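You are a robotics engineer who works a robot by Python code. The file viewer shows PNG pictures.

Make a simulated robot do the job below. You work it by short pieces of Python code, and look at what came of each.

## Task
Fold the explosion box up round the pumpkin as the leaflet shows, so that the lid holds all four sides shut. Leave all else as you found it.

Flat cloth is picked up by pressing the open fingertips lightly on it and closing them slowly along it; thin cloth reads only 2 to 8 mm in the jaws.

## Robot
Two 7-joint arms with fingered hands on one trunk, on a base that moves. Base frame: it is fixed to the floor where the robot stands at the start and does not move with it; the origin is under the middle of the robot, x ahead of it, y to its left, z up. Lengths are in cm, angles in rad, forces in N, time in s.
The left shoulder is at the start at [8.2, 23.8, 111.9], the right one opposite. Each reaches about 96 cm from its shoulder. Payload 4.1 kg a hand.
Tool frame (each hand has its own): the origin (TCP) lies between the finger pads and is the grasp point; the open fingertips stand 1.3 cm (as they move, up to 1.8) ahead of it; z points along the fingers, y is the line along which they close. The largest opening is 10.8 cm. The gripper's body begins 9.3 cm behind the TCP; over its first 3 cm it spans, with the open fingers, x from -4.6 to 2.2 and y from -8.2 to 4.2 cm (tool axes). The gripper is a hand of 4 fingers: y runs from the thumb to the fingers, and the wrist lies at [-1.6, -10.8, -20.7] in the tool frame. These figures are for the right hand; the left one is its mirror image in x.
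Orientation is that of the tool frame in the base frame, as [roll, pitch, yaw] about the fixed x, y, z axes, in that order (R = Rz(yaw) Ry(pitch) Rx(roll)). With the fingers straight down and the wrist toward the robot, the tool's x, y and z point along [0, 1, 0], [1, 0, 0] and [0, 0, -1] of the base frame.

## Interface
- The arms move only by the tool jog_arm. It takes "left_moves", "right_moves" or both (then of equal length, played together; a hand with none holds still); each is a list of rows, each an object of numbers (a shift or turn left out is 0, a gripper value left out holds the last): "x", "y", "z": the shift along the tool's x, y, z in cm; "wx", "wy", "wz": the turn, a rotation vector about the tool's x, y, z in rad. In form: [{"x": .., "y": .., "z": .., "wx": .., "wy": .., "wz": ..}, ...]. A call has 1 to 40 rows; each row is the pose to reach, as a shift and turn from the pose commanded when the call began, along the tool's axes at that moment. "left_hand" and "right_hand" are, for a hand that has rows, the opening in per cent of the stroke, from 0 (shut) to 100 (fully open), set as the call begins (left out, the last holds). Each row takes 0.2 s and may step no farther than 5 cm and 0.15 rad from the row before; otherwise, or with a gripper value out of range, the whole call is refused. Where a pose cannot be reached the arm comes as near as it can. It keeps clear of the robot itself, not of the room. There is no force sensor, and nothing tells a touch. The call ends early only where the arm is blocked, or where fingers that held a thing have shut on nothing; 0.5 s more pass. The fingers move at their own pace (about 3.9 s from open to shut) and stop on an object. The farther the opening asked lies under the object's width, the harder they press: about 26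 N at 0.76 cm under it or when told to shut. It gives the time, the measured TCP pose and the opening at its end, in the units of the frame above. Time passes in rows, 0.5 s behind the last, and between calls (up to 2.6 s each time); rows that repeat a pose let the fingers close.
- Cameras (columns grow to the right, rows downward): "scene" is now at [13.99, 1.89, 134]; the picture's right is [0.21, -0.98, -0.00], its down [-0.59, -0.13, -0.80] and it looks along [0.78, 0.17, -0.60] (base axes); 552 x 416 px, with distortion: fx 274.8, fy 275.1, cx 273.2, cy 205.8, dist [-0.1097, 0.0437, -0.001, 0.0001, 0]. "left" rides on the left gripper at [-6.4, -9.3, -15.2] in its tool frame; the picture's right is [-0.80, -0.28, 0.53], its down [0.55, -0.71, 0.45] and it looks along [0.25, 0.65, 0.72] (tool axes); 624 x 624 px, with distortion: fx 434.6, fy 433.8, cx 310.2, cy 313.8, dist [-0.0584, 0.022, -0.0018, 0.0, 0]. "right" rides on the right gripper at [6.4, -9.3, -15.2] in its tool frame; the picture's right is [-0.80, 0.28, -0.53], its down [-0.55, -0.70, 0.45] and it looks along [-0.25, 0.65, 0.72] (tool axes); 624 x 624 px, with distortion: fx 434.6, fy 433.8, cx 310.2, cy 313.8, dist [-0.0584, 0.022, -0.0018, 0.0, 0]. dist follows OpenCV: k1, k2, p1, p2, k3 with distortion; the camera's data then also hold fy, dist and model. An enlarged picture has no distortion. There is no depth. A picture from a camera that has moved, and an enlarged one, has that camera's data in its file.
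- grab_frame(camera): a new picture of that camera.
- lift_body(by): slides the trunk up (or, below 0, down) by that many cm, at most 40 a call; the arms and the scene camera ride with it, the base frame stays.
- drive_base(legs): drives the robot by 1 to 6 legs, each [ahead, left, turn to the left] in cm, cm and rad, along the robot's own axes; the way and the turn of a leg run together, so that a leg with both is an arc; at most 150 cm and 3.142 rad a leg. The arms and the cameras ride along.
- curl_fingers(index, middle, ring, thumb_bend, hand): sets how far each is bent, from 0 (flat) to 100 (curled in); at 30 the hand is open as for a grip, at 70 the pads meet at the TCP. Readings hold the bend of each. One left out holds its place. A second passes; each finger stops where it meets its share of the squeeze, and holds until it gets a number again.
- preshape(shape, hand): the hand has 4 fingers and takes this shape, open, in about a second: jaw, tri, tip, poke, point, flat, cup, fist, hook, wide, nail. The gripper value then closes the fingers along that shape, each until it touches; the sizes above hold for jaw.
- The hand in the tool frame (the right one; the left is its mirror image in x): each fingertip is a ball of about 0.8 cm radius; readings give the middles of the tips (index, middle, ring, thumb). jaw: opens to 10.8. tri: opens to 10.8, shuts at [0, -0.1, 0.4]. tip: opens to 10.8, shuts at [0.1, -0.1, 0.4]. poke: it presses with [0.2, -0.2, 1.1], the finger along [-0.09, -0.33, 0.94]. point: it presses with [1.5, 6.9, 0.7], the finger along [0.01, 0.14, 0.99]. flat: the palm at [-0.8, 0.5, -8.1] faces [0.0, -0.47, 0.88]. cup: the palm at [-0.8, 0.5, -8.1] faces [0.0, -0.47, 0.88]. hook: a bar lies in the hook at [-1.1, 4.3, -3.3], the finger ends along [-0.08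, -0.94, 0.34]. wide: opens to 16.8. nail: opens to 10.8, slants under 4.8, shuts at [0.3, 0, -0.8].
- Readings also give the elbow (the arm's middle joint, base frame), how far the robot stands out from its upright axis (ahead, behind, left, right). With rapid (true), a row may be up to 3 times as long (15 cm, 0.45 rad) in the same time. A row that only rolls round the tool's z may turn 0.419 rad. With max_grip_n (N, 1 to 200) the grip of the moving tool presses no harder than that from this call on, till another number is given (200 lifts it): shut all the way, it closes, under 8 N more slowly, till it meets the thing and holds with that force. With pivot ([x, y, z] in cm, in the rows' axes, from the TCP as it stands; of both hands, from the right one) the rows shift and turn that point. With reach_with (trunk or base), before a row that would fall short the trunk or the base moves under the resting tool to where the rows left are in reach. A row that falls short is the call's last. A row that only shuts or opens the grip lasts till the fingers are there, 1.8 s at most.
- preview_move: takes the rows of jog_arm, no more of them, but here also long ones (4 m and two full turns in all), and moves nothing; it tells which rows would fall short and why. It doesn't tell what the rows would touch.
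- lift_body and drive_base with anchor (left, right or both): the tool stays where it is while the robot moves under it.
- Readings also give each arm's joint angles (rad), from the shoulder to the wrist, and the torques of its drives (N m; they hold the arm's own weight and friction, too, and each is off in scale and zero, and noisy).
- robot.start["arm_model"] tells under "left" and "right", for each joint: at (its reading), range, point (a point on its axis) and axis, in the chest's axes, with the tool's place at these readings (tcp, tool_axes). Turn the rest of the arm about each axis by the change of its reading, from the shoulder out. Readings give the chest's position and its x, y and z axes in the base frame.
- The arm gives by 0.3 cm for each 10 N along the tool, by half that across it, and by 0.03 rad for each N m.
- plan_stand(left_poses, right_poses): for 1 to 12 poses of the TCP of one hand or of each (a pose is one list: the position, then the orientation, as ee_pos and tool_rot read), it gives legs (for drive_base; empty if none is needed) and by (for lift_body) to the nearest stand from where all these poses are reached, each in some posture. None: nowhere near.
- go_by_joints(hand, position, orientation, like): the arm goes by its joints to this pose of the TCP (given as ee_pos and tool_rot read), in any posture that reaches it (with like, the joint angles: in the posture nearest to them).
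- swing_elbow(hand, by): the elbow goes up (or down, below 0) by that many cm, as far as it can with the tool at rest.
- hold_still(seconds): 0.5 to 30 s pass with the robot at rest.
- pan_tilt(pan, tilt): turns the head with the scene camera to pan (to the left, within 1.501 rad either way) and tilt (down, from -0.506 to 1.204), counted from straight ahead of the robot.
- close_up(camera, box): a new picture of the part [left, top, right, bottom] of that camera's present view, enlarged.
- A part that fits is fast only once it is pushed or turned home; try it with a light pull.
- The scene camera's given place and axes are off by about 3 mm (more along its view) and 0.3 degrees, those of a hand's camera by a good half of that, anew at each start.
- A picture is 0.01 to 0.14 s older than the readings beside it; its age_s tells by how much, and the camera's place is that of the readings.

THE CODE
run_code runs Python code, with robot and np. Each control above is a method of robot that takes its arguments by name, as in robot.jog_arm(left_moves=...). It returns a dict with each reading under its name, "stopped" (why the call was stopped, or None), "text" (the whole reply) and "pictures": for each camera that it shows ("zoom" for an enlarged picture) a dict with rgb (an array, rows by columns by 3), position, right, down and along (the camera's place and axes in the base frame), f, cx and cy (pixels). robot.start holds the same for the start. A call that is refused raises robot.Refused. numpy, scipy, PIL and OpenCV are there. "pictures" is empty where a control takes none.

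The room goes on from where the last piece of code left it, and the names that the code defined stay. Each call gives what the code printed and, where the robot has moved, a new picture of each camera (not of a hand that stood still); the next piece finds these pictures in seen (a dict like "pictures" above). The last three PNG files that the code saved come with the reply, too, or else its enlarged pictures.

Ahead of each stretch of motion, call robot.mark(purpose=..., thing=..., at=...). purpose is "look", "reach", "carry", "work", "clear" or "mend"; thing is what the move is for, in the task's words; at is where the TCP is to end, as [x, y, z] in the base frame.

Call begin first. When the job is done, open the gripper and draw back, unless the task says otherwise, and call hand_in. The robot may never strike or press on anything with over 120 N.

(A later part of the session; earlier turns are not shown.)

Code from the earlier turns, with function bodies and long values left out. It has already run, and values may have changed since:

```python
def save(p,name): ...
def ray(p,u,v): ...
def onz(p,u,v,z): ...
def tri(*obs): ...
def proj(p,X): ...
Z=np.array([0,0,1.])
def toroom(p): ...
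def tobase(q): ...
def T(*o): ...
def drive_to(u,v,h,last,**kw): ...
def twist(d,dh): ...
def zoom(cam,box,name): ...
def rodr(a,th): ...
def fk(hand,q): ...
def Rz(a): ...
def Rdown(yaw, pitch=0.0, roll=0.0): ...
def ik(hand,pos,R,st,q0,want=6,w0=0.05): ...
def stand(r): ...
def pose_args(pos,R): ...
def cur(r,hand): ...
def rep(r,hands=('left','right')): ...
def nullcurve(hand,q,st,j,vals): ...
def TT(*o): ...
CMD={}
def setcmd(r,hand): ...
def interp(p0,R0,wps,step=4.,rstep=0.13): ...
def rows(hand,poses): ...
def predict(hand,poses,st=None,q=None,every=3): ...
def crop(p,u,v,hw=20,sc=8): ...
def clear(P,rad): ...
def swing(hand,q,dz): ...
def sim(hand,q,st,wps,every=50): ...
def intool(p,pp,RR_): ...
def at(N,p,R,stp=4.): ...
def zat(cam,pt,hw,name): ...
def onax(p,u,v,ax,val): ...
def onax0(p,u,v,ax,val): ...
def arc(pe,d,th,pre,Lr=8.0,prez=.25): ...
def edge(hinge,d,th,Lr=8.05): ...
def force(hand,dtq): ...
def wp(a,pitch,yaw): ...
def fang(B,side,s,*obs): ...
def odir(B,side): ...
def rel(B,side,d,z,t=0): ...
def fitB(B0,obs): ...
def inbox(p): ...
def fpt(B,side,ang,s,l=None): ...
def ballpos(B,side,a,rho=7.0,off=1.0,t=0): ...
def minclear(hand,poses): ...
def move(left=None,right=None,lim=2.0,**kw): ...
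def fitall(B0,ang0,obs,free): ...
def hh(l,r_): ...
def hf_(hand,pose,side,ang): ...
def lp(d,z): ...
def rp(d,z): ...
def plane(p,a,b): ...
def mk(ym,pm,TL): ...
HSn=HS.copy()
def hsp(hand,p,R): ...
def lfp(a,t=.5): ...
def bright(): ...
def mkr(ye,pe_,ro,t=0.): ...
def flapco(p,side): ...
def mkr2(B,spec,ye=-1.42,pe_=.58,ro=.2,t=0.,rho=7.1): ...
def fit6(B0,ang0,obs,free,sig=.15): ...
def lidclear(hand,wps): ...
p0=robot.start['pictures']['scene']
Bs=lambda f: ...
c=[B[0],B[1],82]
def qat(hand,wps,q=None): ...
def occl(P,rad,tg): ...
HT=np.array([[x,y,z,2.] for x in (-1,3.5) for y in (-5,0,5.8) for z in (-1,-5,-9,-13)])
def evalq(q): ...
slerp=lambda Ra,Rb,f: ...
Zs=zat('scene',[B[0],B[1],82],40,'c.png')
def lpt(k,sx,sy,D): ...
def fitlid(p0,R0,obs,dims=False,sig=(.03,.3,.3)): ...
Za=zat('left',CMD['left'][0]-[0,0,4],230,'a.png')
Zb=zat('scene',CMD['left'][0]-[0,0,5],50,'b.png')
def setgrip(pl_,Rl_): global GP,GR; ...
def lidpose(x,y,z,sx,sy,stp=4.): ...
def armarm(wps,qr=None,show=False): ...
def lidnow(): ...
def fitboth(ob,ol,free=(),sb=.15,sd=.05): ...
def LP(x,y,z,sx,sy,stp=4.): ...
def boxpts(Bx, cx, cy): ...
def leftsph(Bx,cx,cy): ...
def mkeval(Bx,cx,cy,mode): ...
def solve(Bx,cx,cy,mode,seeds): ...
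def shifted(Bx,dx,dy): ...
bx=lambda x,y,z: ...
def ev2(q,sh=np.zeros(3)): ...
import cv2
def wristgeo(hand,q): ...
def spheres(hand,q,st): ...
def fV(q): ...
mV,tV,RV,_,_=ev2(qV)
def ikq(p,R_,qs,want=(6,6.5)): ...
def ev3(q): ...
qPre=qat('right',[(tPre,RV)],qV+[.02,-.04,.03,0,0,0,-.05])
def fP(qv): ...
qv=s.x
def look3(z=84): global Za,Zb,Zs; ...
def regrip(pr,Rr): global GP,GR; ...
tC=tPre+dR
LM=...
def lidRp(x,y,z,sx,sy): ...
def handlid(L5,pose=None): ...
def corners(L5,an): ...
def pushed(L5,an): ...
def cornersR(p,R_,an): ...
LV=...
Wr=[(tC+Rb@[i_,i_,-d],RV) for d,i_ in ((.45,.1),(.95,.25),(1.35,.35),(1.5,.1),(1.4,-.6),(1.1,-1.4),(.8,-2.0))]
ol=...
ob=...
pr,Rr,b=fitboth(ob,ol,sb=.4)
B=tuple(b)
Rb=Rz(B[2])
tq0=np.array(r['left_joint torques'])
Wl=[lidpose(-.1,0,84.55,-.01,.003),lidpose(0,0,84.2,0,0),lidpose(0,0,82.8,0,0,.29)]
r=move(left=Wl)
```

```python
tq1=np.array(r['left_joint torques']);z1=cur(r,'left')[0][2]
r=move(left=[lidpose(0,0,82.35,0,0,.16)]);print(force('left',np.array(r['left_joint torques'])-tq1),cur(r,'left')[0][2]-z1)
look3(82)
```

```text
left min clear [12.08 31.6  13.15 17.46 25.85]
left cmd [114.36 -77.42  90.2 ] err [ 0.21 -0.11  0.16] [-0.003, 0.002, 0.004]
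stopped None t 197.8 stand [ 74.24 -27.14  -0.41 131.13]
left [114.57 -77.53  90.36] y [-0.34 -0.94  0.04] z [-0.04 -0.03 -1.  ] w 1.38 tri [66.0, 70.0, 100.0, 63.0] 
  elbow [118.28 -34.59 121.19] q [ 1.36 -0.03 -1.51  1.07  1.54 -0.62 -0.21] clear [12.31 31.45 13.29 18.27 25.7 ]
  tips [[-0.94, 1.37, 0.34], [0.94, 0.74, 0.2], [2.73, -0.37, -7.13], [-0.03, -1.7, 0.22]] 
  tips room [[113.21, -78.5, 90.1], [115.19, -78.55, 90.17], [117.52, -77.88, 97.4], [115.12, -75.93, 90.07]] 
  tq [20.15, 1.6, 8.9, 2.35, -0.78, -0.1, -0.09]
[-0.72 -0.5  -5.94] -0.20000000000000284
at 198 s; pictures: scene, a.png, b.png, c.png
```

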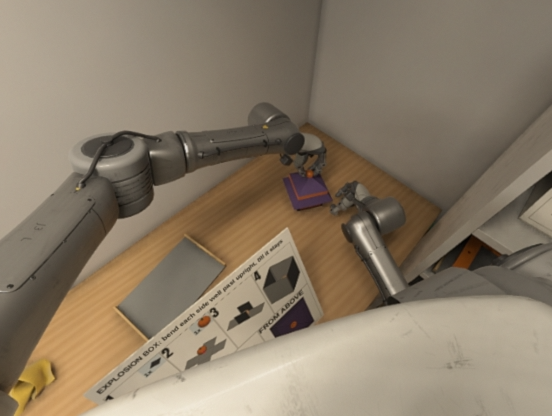

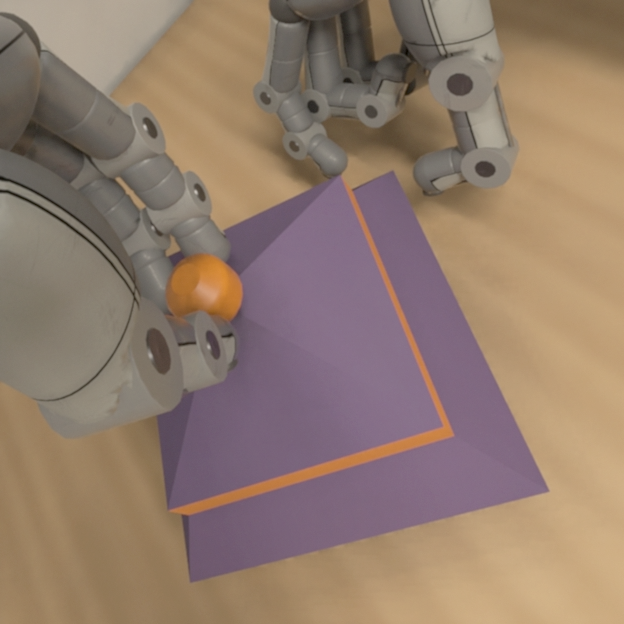

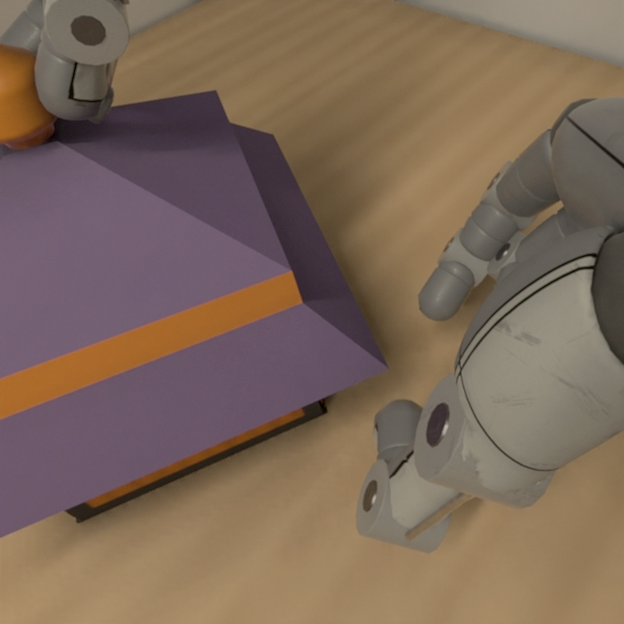

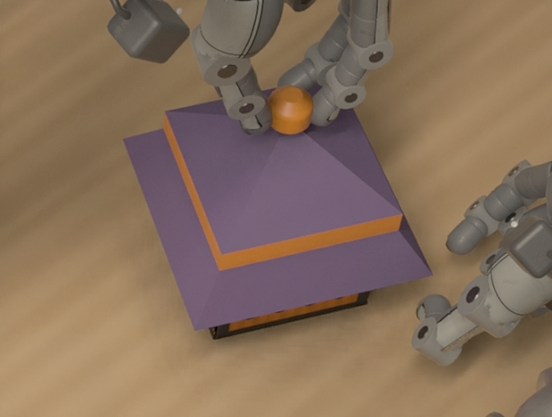

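```python
ol=[(Za,394,170,0,-1,-1),(Za,550,490,0,-1,1),(Za,190,582,0,1,1),(Za,341,176,1,-1,-1),(Za,448,425,1,-1,1),(Za,168,510,1,1,1),(Za,204,290,2,0,0),
(Zb,293,269,1,-1,-1),(Zb,216,90,1,1,-1),(Zb,389,368,0,-1,-1),(Zb,274,134,0,1,-1),
(Zs,123,140,0,1,1),(Zs,193,331,0,-1,1),(Zs,433,274,0,-1,-1),(Zs,164,110,1,1,1),(Zs,218,254,1,-1,1),(Zs,403,213,1,-1,-1),(Zs,290,110,2,0,0)]
ob=[(Zb,78,523,'left',1,0),(Zb,328,410,'near',1,0),(Zs,213,339,'left',1,0),(Zs,368,303,'near',1,0)]
pr,Rr,b=fitboth(ob,ol,sb=3)
B=tuple(b);Rb=Rz(B[2]);c0=np.array([B[0],B[1],78.])
print(cornersR(pr,Rr,dict(left=89,far=89,right=89,near=89)))
for nm,u,v in (('a',470,420),('b',607,385),('c',652,297),('d',570,232)):
    print(nm,onz(p0,274+u/10-.5,111+v/10-.5,78))
Zk=zat('right',bx(-4,0,1),130,'a.png');save((255*(Zk['rgb']/255.)**.5).astype(np.uint8),'a.png')
```

```text
lid in box [ 0.14 -0.02 82.52] slopes [-0.003, 0.003] yaw -0.004 
B [114.064, -77.283, -0.491] {} dim [6.23 4.63 3.53 7.49] off [ 0.02 -0.01  0.19 -0.05 -0.03  0.42  0.03  0.04  0.14] 
res [-0.01 -0.02 -0.    0.02  0.03 -0.02  0.03 -0.07 -0.09  0.04  0.03  0.01
  0.02  0.03 -0.01  0.03  0.03 -0.03  0.01 -0.01 -0.03 -0.   -0.06 -0.07
  0.04 -0.05 -0.01  0.05 -0.03  0.05  0.12  0.03 -0.02  0.04 -0.03 -0.05
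  0.06 -0.03 -0.08  0.06  0.1  -0.   -0.1   0.01]
l:(in 2.04 d 3.66) (in 2.00 d 3.68)  f:(in 2.23 d 3.68) (in 2.19 d 3.71)  r:(in 2.11 d 3.71) (in 2.08 d 3.68)  n:(in 1.92 d 3.68) (in 1.89 d 3.66)
a [130.53   5.    78.  ]
b [135.74  -1.06  78.  ]
c [146.63  -2.96  78.  ]
d [154.17   1.47  78.  ]
at 198 s; pictures: a.png
```

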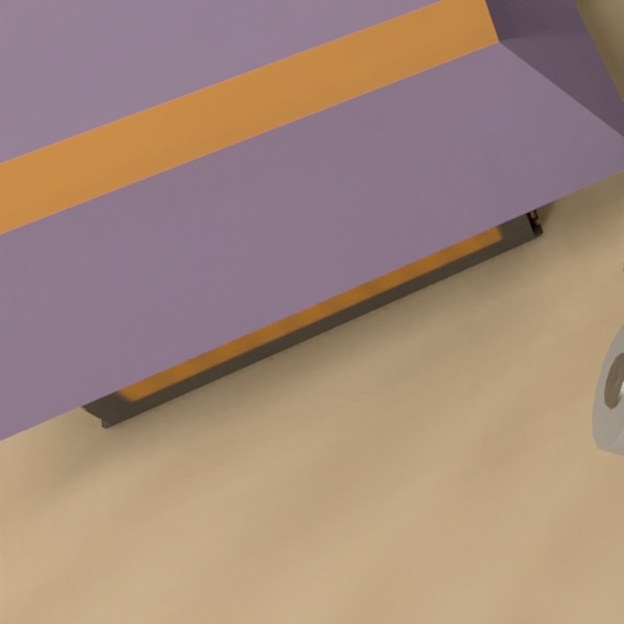

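```python
regrip(pr,Rr)
ph,Rh=CMD['left'];B_=B
Wl=[];chk=[]
for f,dz in ((0,.3),(.06,.35),(.2,.35),(.4,.35),(.6,.35),(.8,.35),(.94,.35),(1,.3),(1,.05)):
    d=np.array([4.8,1.2,0])*f;Rq=Rz(.33*f);Wl.append((c0+d+Rq@(ph-c0)+Z*dz,Rq@Rh))
    Hh=cur(r,'right')[0]+HSn[:,:3]@cur(r,'right')[1].T;Lw=c0+d+(LM+[0,0,4.6])@(Rq@Rb).T
    chk.append(round(float((np.linalg.norm(Hh[:,None]-Lw[None],axis=2).min(axis=1)-HSn[:,3]).min()),1))
print(chk);assert min(chk)>.3
robot.mark(purpose='carry',thing='closed explosion box, back to its place',at=tobase(Wl[-1][0]).tolist())
r=move(left=Wl);print(force('left',np.array(r['left_joint torques'])-tq1))
B=(B[0]+4.8,B[1]+1.2,B[2]+.33);Rb=Rz(B[2]);c0=np.array([B[0],B[1],78.])
if not r['stopped']:
    robot.mark(purpose='clear',thing='lid',at=tobase([118,-62,100]).tolist())
    r=move(left=[CMD['left']],left_hand=45)
look3(82)
```

```text
[0.5, 0.8, 1.6, 2.7, 3.2, 4.0, 4.6, 5.0, 5.0]
left min clear [11.3  31.59 11.21 17.51 25.85]
left cmd [119.19 -76.12  90.25] err [ 0.07 -0.25  0.15] [-0.004, -0.004, 0.004]
stopped None t 200.1 stand [ 74.23 -27.15  -0.41 131.14]
left [119.25 -76.36  90.4 ] y [-0.02 -1.    0.05] z [-0.02 -0.05 -1.  ] w 1.31 tri [66.0, 70.0, 100.0, 63.0] 
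  elbow [120.61 -31.57 121.41] q [ 1.35  0.06 -1.61  1.19  1.13 -0.55  0.44] clear [11.28 32.62 11.05 18.21 27.86]
  tips [[-0.94, 1.37, 0.34], [0.89, 0.83, 0.3], [2.73, -0.37, -7.13], [0.0, -1.51, 0.16]] 
  tips room [[118.28, -77.73, 90.14], [120.12, -77.23, 90.12], [122.12, -75.74, 97.46], [119.28, -74.86, 90.17]] 
  tq [20.99, 2.36, 9.65, 2.05, -0.82, -0.02, -0.13]
[ 0.45 -0.49 -4.14]
left min clear [11.32 32.94 11.24 17.51 27.94]
left cmd [119.19 -76.12  90.25] err [ 0.09 -0.12 -0.06] [-0.001, -0.001, 0.005]
stopped None t 201.7 stand [ 74.29 -27.24  -0.41 130.96]
left [119.28 -76.24  90.19] y [-0.02 -1.    0.04] z [-0.02 -0.04 -1.  ] w 4.95 tri [52.0, 53.0, 95.0, 51.0] 
  elbow [120.58 -31.81 121.18] q [ 1.35  0.06 -1.61  1.19  1.12 -0.55  0.44] clear [11.25 32.67 10.99 17.97 27.78]
  tips [[-0.98, 3.32, 0.4], [0.91, 3.25, 0.37], [2.59, -0.72, -5.99], [0.39, -3.27, 0.19]] 
  tips room [[118.22, -79.55, 89.95], [120.11, -79.52, 89.94], [122.01, -75.32, 96.09], [119.74, -72.99, 89.85]] 
  tq [23.44, 3.24, 11.34, 2.38, -1.24, 0.44, -0.1]
at 202 s; pictures: scene, left, a.png, b.png, c.png
```

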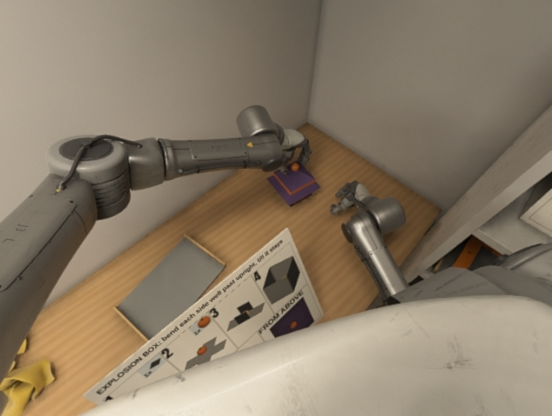

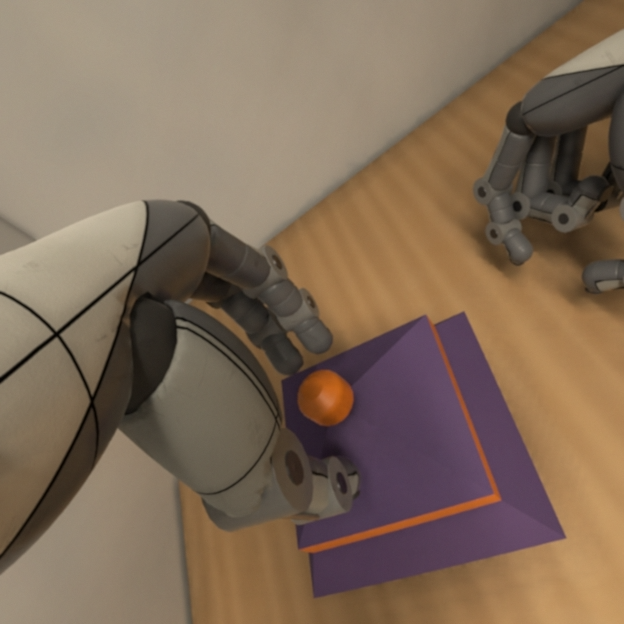

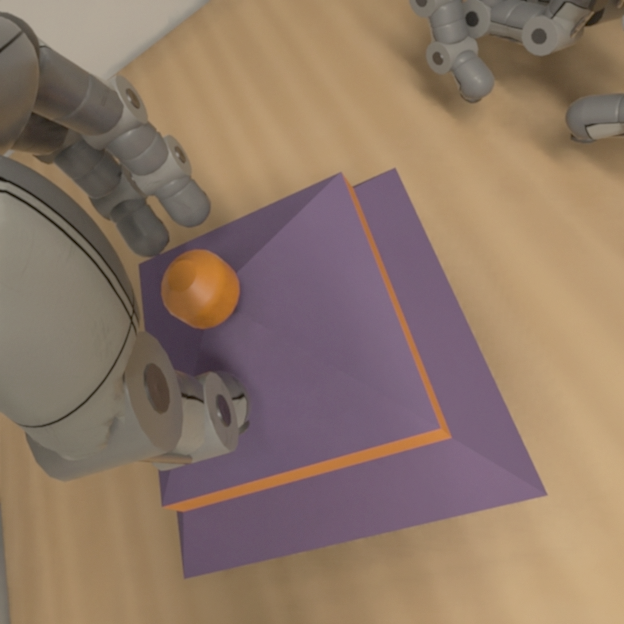

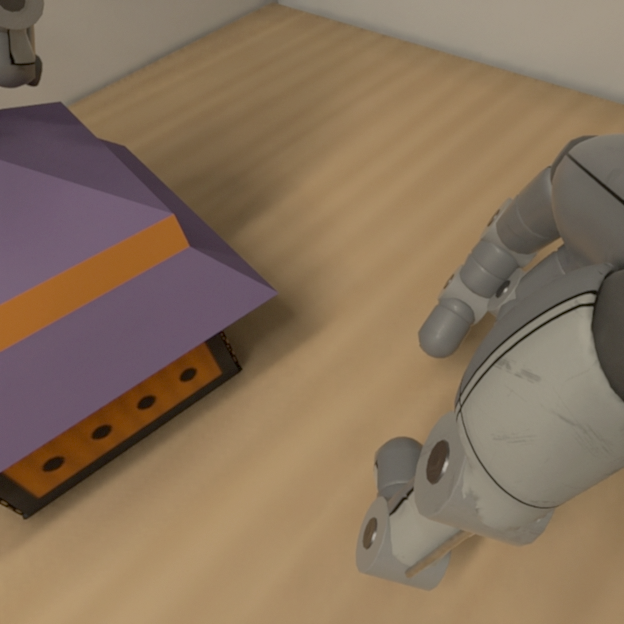

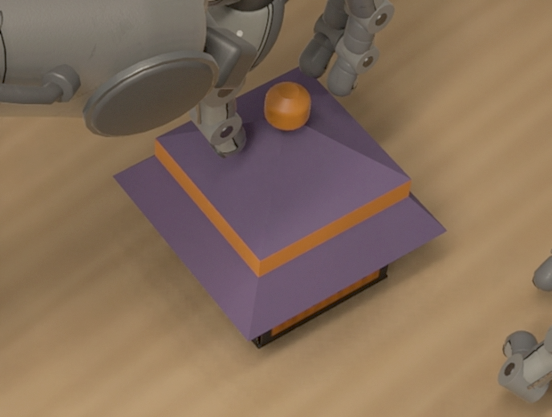

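```python
st=stand(r);qn=np.array(r['right_joint angles'])
FL=c0+(LM+[0,0,4.6])@Rb.T
P,ra,t,Rt,_=spheres('left',r['left_joint angles'],st);PLn,rLn=np.r_[P[1:],t+HT[:,:3]@Rt.T],np.r_[ra[1:],HT[:,3]]
qe=qv+(qPre-qv)*.12
M=np.array([ev3(qn+(qe-qn)*f)[0] for f in np.linspace(0,1,11)]);print(M)
assert M[:,1].min()>=M[0,1]-.15 and M[:,[0,2,3,4,5,6]].min()>1.5
_,_,te,Re,_=spheres('right',qe,st)
robot.mark(purpose='clear',thing='explosion box',at=tobase(te).tolist())
r=robot.go_by_joints(hand='right',like=[float(x) for x in qe],**pose_args(te,Re));CMD['right']=(te,Re);rep(r,['right'])
if not r['stopped']:
    ph,Rh=CMD['left'];pe_=np.array([116,-54,97.])
    robot.mark(purpose='clear',thing='lid',at=tobase(pe_).tolist())
    r=move(left=[(ph+Z*1.5,Rh),(ph+[0,.6,4],Rh),(ph+[-.6,3.5,5.8],Rh),(pe_,Rdown(-1.4,-.06),3.2)],right=[(te+Z*3,Re,.4)],left_hand=100,right_hand=80)
c=[B[0],B[1],83];Za=zat('left',c,110,'a.png');Zs=zat('scene',c,40,'c.png')
Zb=robot.grab_frame(camera='right')['pictures']['right'];bright()
```

```text
[[10.72  1.9  30.91  2.83 17.12 10.96  5.03]
 [11.48  1.68 30.9   3.73 14.84 10.64  5.86]
 [11.95  1.76 31.08  4.59 12.78 10.69  6.13]
 [12.08  1.61 31.42  5.39 10.97 10.63  6.79]
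 [11.95  1.92 31.89  6.11  9.43  9.89  7.49]
 [11.54  2.54 31.7   6.73  8.17  9.46  8.36]
 [10.88  2.93 31.25  7.25  7.21  9.12  9.23]
 [ 9.99  3.65 30.9   7.65  6.55  9.02 10.01]
 [ 8.92  4.62 30.61  7.96  6.21  9.1  10.63]
 [ 7.57  5.62 30.38  8.12  6.17  9.28 11.08]
 [ 6.19  6.51 30.18  8.18  6.45  9.51 11.36]]
Traceback (most recent call last):
  File "code179", line 6, in <module>
    assert M[:,1].min()>=M[0,1]-.15 and M[:,[0,2,3,4,5,6]].min()>1.5
           ^^^^^^^^^^^^^^^^^^^^^^^^^^^^^^^^^^^^^^^^^^^^^^^^^^^^^^^^^
AssertionError
at 202 s; pictures: none, as the robot has not moved
```

```python
qe=qv+(qPre-qv)*.2+[0,-.04,.04,.04,0,0,0]
M=np.array([ev3(qn+(qe-qn)*f)[0] for f in np.linspace(0,1,11)]);print(M.min(axis=0),M[:,1],ev3(qe))
assert M.min()>1.5
_,_,te,Re,_=spheres('right',qe,st)
robot.mark(purpose='clear',thing='explosion box',at=tobase(te).tolist())
r=robot.go_by_joints(hand='right',like=[float(x) for x in qe],**pose_args(te,Re));CMD['right']=(te,Re);rep(r,['right'])
if not r['stopped']:
    ph,Rh=CMD['left'];pe_=np.array([116,-54,97.])
    robot.mark(purpose='clear',thing='lid',at=tobase(pe_).tolist())
    r=move(left=[(ph+Z*1.5,Rh),(ph+[0,.6,4],Rh),(ph+[-.6,3.5,5.8],Rh),(pe_,Rdown(-1.4,-.06),3.2)],right=[(te+Z*2.5,Re,.4)],left_hand=100,right_hand=80)
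c=[B[0],B[1],83];Za=zat('left',c,110,'a.png');Zs=zat('scene',c,40,'c.png')
Zb=robot.grab_frame(camera='right')['pictures']['right'];bright()
```

```text
[ 6.23  1.76 30.88  2.83  7.11  9.63  5.03] [1.9  1.76 2.03 1.95 2.22 2.78 3.53 4.14 4.97 5.94 7.02] (array([ 6.23,  7.02, 31.4 ,  8.05,  7.4 , 10.05, 10.93]), array([103.28, -91.09,  87.09]), array([ 80.3 , -56.56,  94.01]))
stopped None t 203.2 stand [ 74.36 -27.29  -0.41 130.92]
right [103.3  -91.25  87.08] y [-0.19 -0.94 -0.29] z [ 0.47  0.17 -0.87] w 3.22 nail [65.0, 93.0, 95.0, 30.0] 
  elbow [ 79.77 -56.58  94.04] q [ 0.19 -0.01  0.5   1.92 -0.17 -1.56  1.06] clear [ 6.5   6.57 31.71  8.92 11.07]
  tips [[0.11, 2.37, -0.71], [-0.88, -0.41, -5.13], [-2.78, -0.81, -5.97], [-0.13, -2.45, -0.9]] 
  tips room [[102.62, -93.63, 87.06], [100.23, -91.5, 91.29], [98.27, -90.7, 91.37], [103.23, -89.07, 88.52]] 
  tq [12.77, 4.9, -0.74, 9.37, -0.82, 1.0, 0.13]
left min clear [ 6.04 32.95  3.42 18.99 27.94]
right min clear [ 6.13  6.82 31.4   8.95 11.24]
left cmd [116. -54.  97.] err [-0.08 -0.02 -0.08] [0.001, -0.004, 0.001]
right cmd [103.28 -91.09  89.59] err [-0.08  0.19  0.04] [-0.003, -0.002, 0.004]
stopped None t 206.0 stand [ 74.34 -27.14  -0.41 130.95]
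left [115.92 -54.02  96.92] y [ 0.17 -0.98  0.06] z [ 0.01 -0.06 -1.  ] w 10.37 tri [31.0, 30.0, 95.0, 33.0] 
  elbow [128.54 -10.28 120.57] q [ 1.15  0.62 -1.55  2.15  0.5  -0.97  1.05] clear [ 5.82 37.11  3.37 24.41 50.44]
  tips [[-1.01, 5.88, 0.56], [0.91, 6.06, 0.32], [2.73, -0.78, -6.1], [0.75, -6.11, 0.25]] 
  tips room [[115.93, -60.01, 96.71], [117.85, -59.85, 96.97], [118.39, -52.44, 102.97], [115.62, -47.9, 96.31]] 
  tq [19.84, 3.51, 12.05, 4.69, -1.53, 0.2, -0.11]
right [103.2  -90.9   89.63] y [-0.19 -0.94 -0.28] z [ 0.46  0.17 -0.87] w 8.69 nail [38.0, 93.0, 95.0, 38.0] 
  elbow [ 75.08 -60.68  94.05] q [ 0.12  0.16  0.33  1.99 -0.05 -1.65  1.26] clear [11.89  1.89 31.79  8.98 11.27]
  tips [[0.02, 4.99, 0.52], [-1.0, -0.43, -5.13], [-2.78, -0.81, -5.97], [-0.63, -5.17, 0.24]] 
  tips room [[102.52, -95.51, 87.77], [100.04, -91.07, 93.82], [98.18, -90.33, 93.94], [103.73, -85.81, 90.63]] 
  tq [11.38, 5.89, 0.38, 10.46, -1.06, 1.07, 0.21]
at 206 s; pictures: scene, right, left, a.png, b.png, c.png
```

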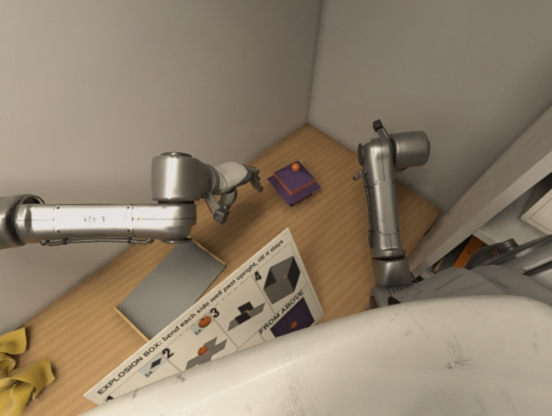

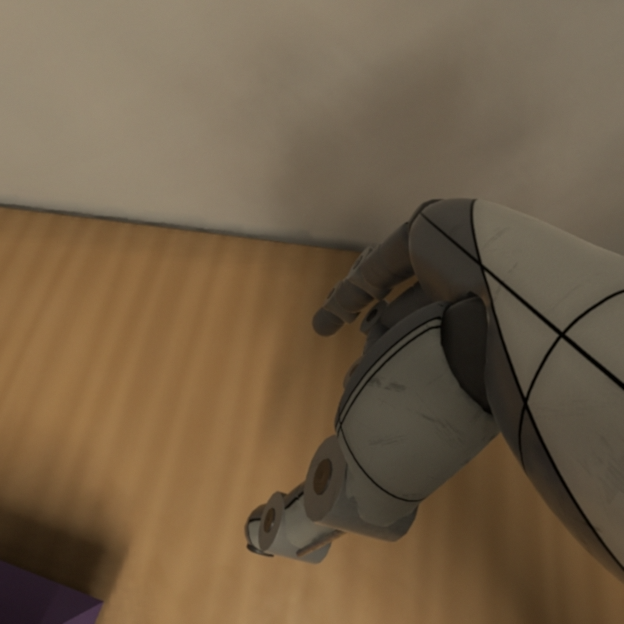

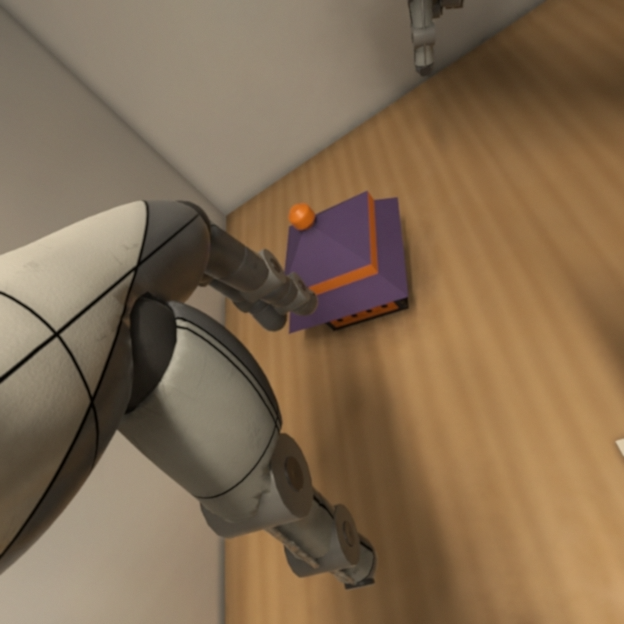

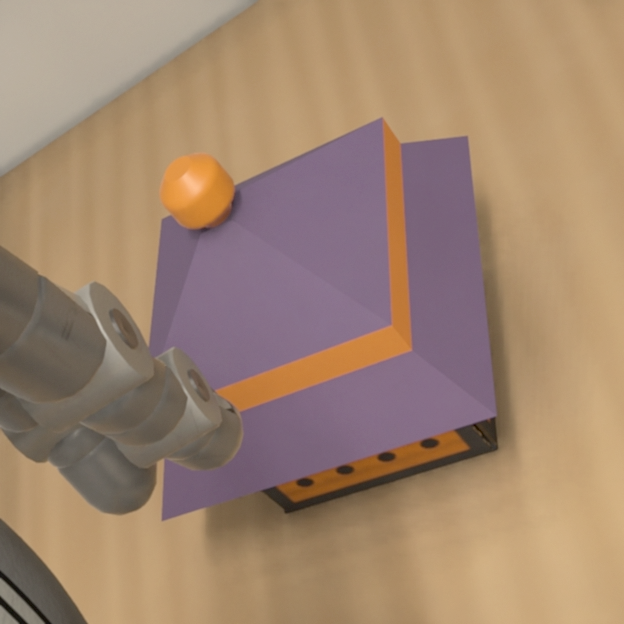

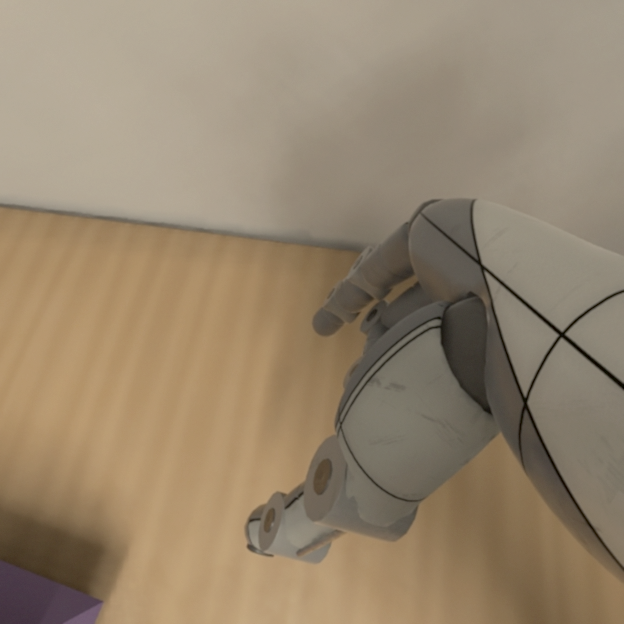

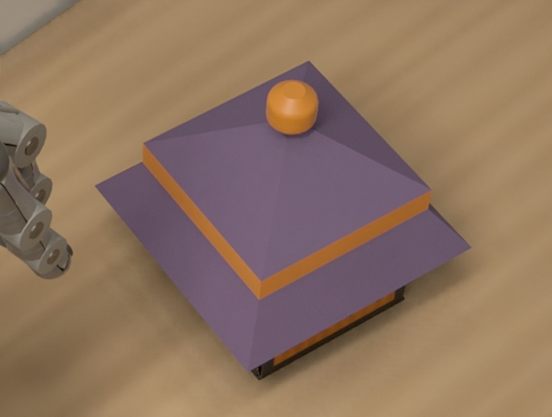

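```python
lidnow=lambda:(np.array([B[0],B[1],82.6]),Rz(B[2]))
ol=[(Za,468,136,0,-1,-1),(Za,497,415,0,-1,1),(Za,162,521,0,1,1),(Za,382,117,1,-1,-1),(Za,391,325,1,-1,1),(Za,162,219,1,1,-1),(Za,198,191,2,0,0),
(Zs,95,186,0,1,1),(Zs,249,372,0,-1,1),(Zs,472,247,0,-1,-1),(Zs,143,144,1,1,1),(Zs,261,282,1,-1,1),(Zs,432,188,1,-1,-1),(Zs,309,60,1,1,-1),(Zs,292,107,2,0,0)]
ob=[(Za,499,449,'left',1,0),(Za,286,514,'left',-1,0),(Zs,260,380,'left',1,0),(Zs,405,298,'near',1,0)]
pr,Rr,b=fitboth(ob,ol,sb=3)
for Zx,nm in ((Zs,'a.png'),(Za,'b.png')):
    im=(255*(Zx['rgb']/255.)**.65).astype(np.uint8).copy()
    for sd in ('far','right'):
        for a,col in ((62,(255,0,0)),(35,(0,255,255))):
            pts=[tuple(int(x) for x in proj(Zx,tobase(fpt(b,sd,a,s_)))[0]) for s_ in (1,-1)];cv2.line(im,pts[0],pts[1],col,1)
    save(im,nm)
```

```text
lid in box [ 0.24  0.16 82.72] slopes [-0.002, -0.0] yaw -0.007 
B [118.488, -76.009, -0.176] {} dim [6.2  4.59 3.54 7.47] off [ 0.09  0.13 -0.   -0.1  -0.13  0.19] 
res [-0.03 -0.03 -0.    0.01  0.01  0.02  0.01 -0.    0.05  0.02 -0.02  0.02
 -0.03  0.01 -0.01 -0.   -0.02 -0.02  0.01  0.    0.01 -0.02  0.03 -0.03
  0.    0.06  0.    0.02  0.01 -0.02 -0.07 -0.01  0.09 -0.04  0.04 -0.03
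 -0.1   0.04]
at 206 s; pictures: a.png, b.png
```

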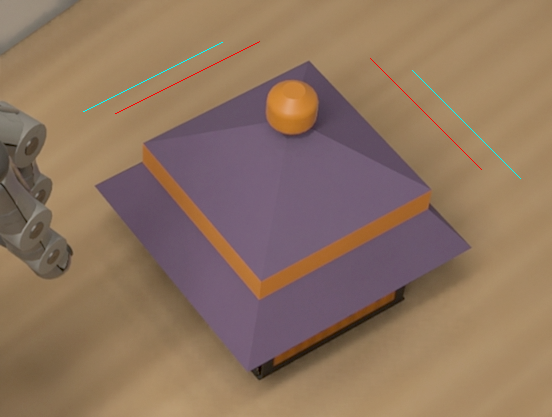

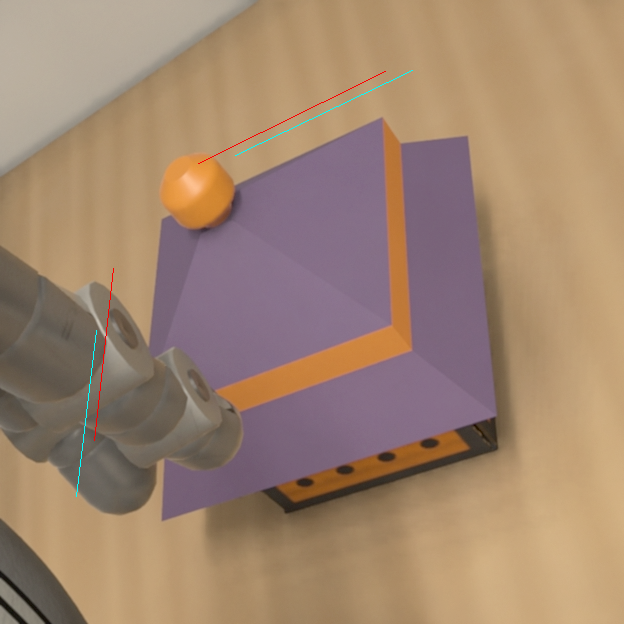

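Request:
hand_in()

```text
Handed in.
```

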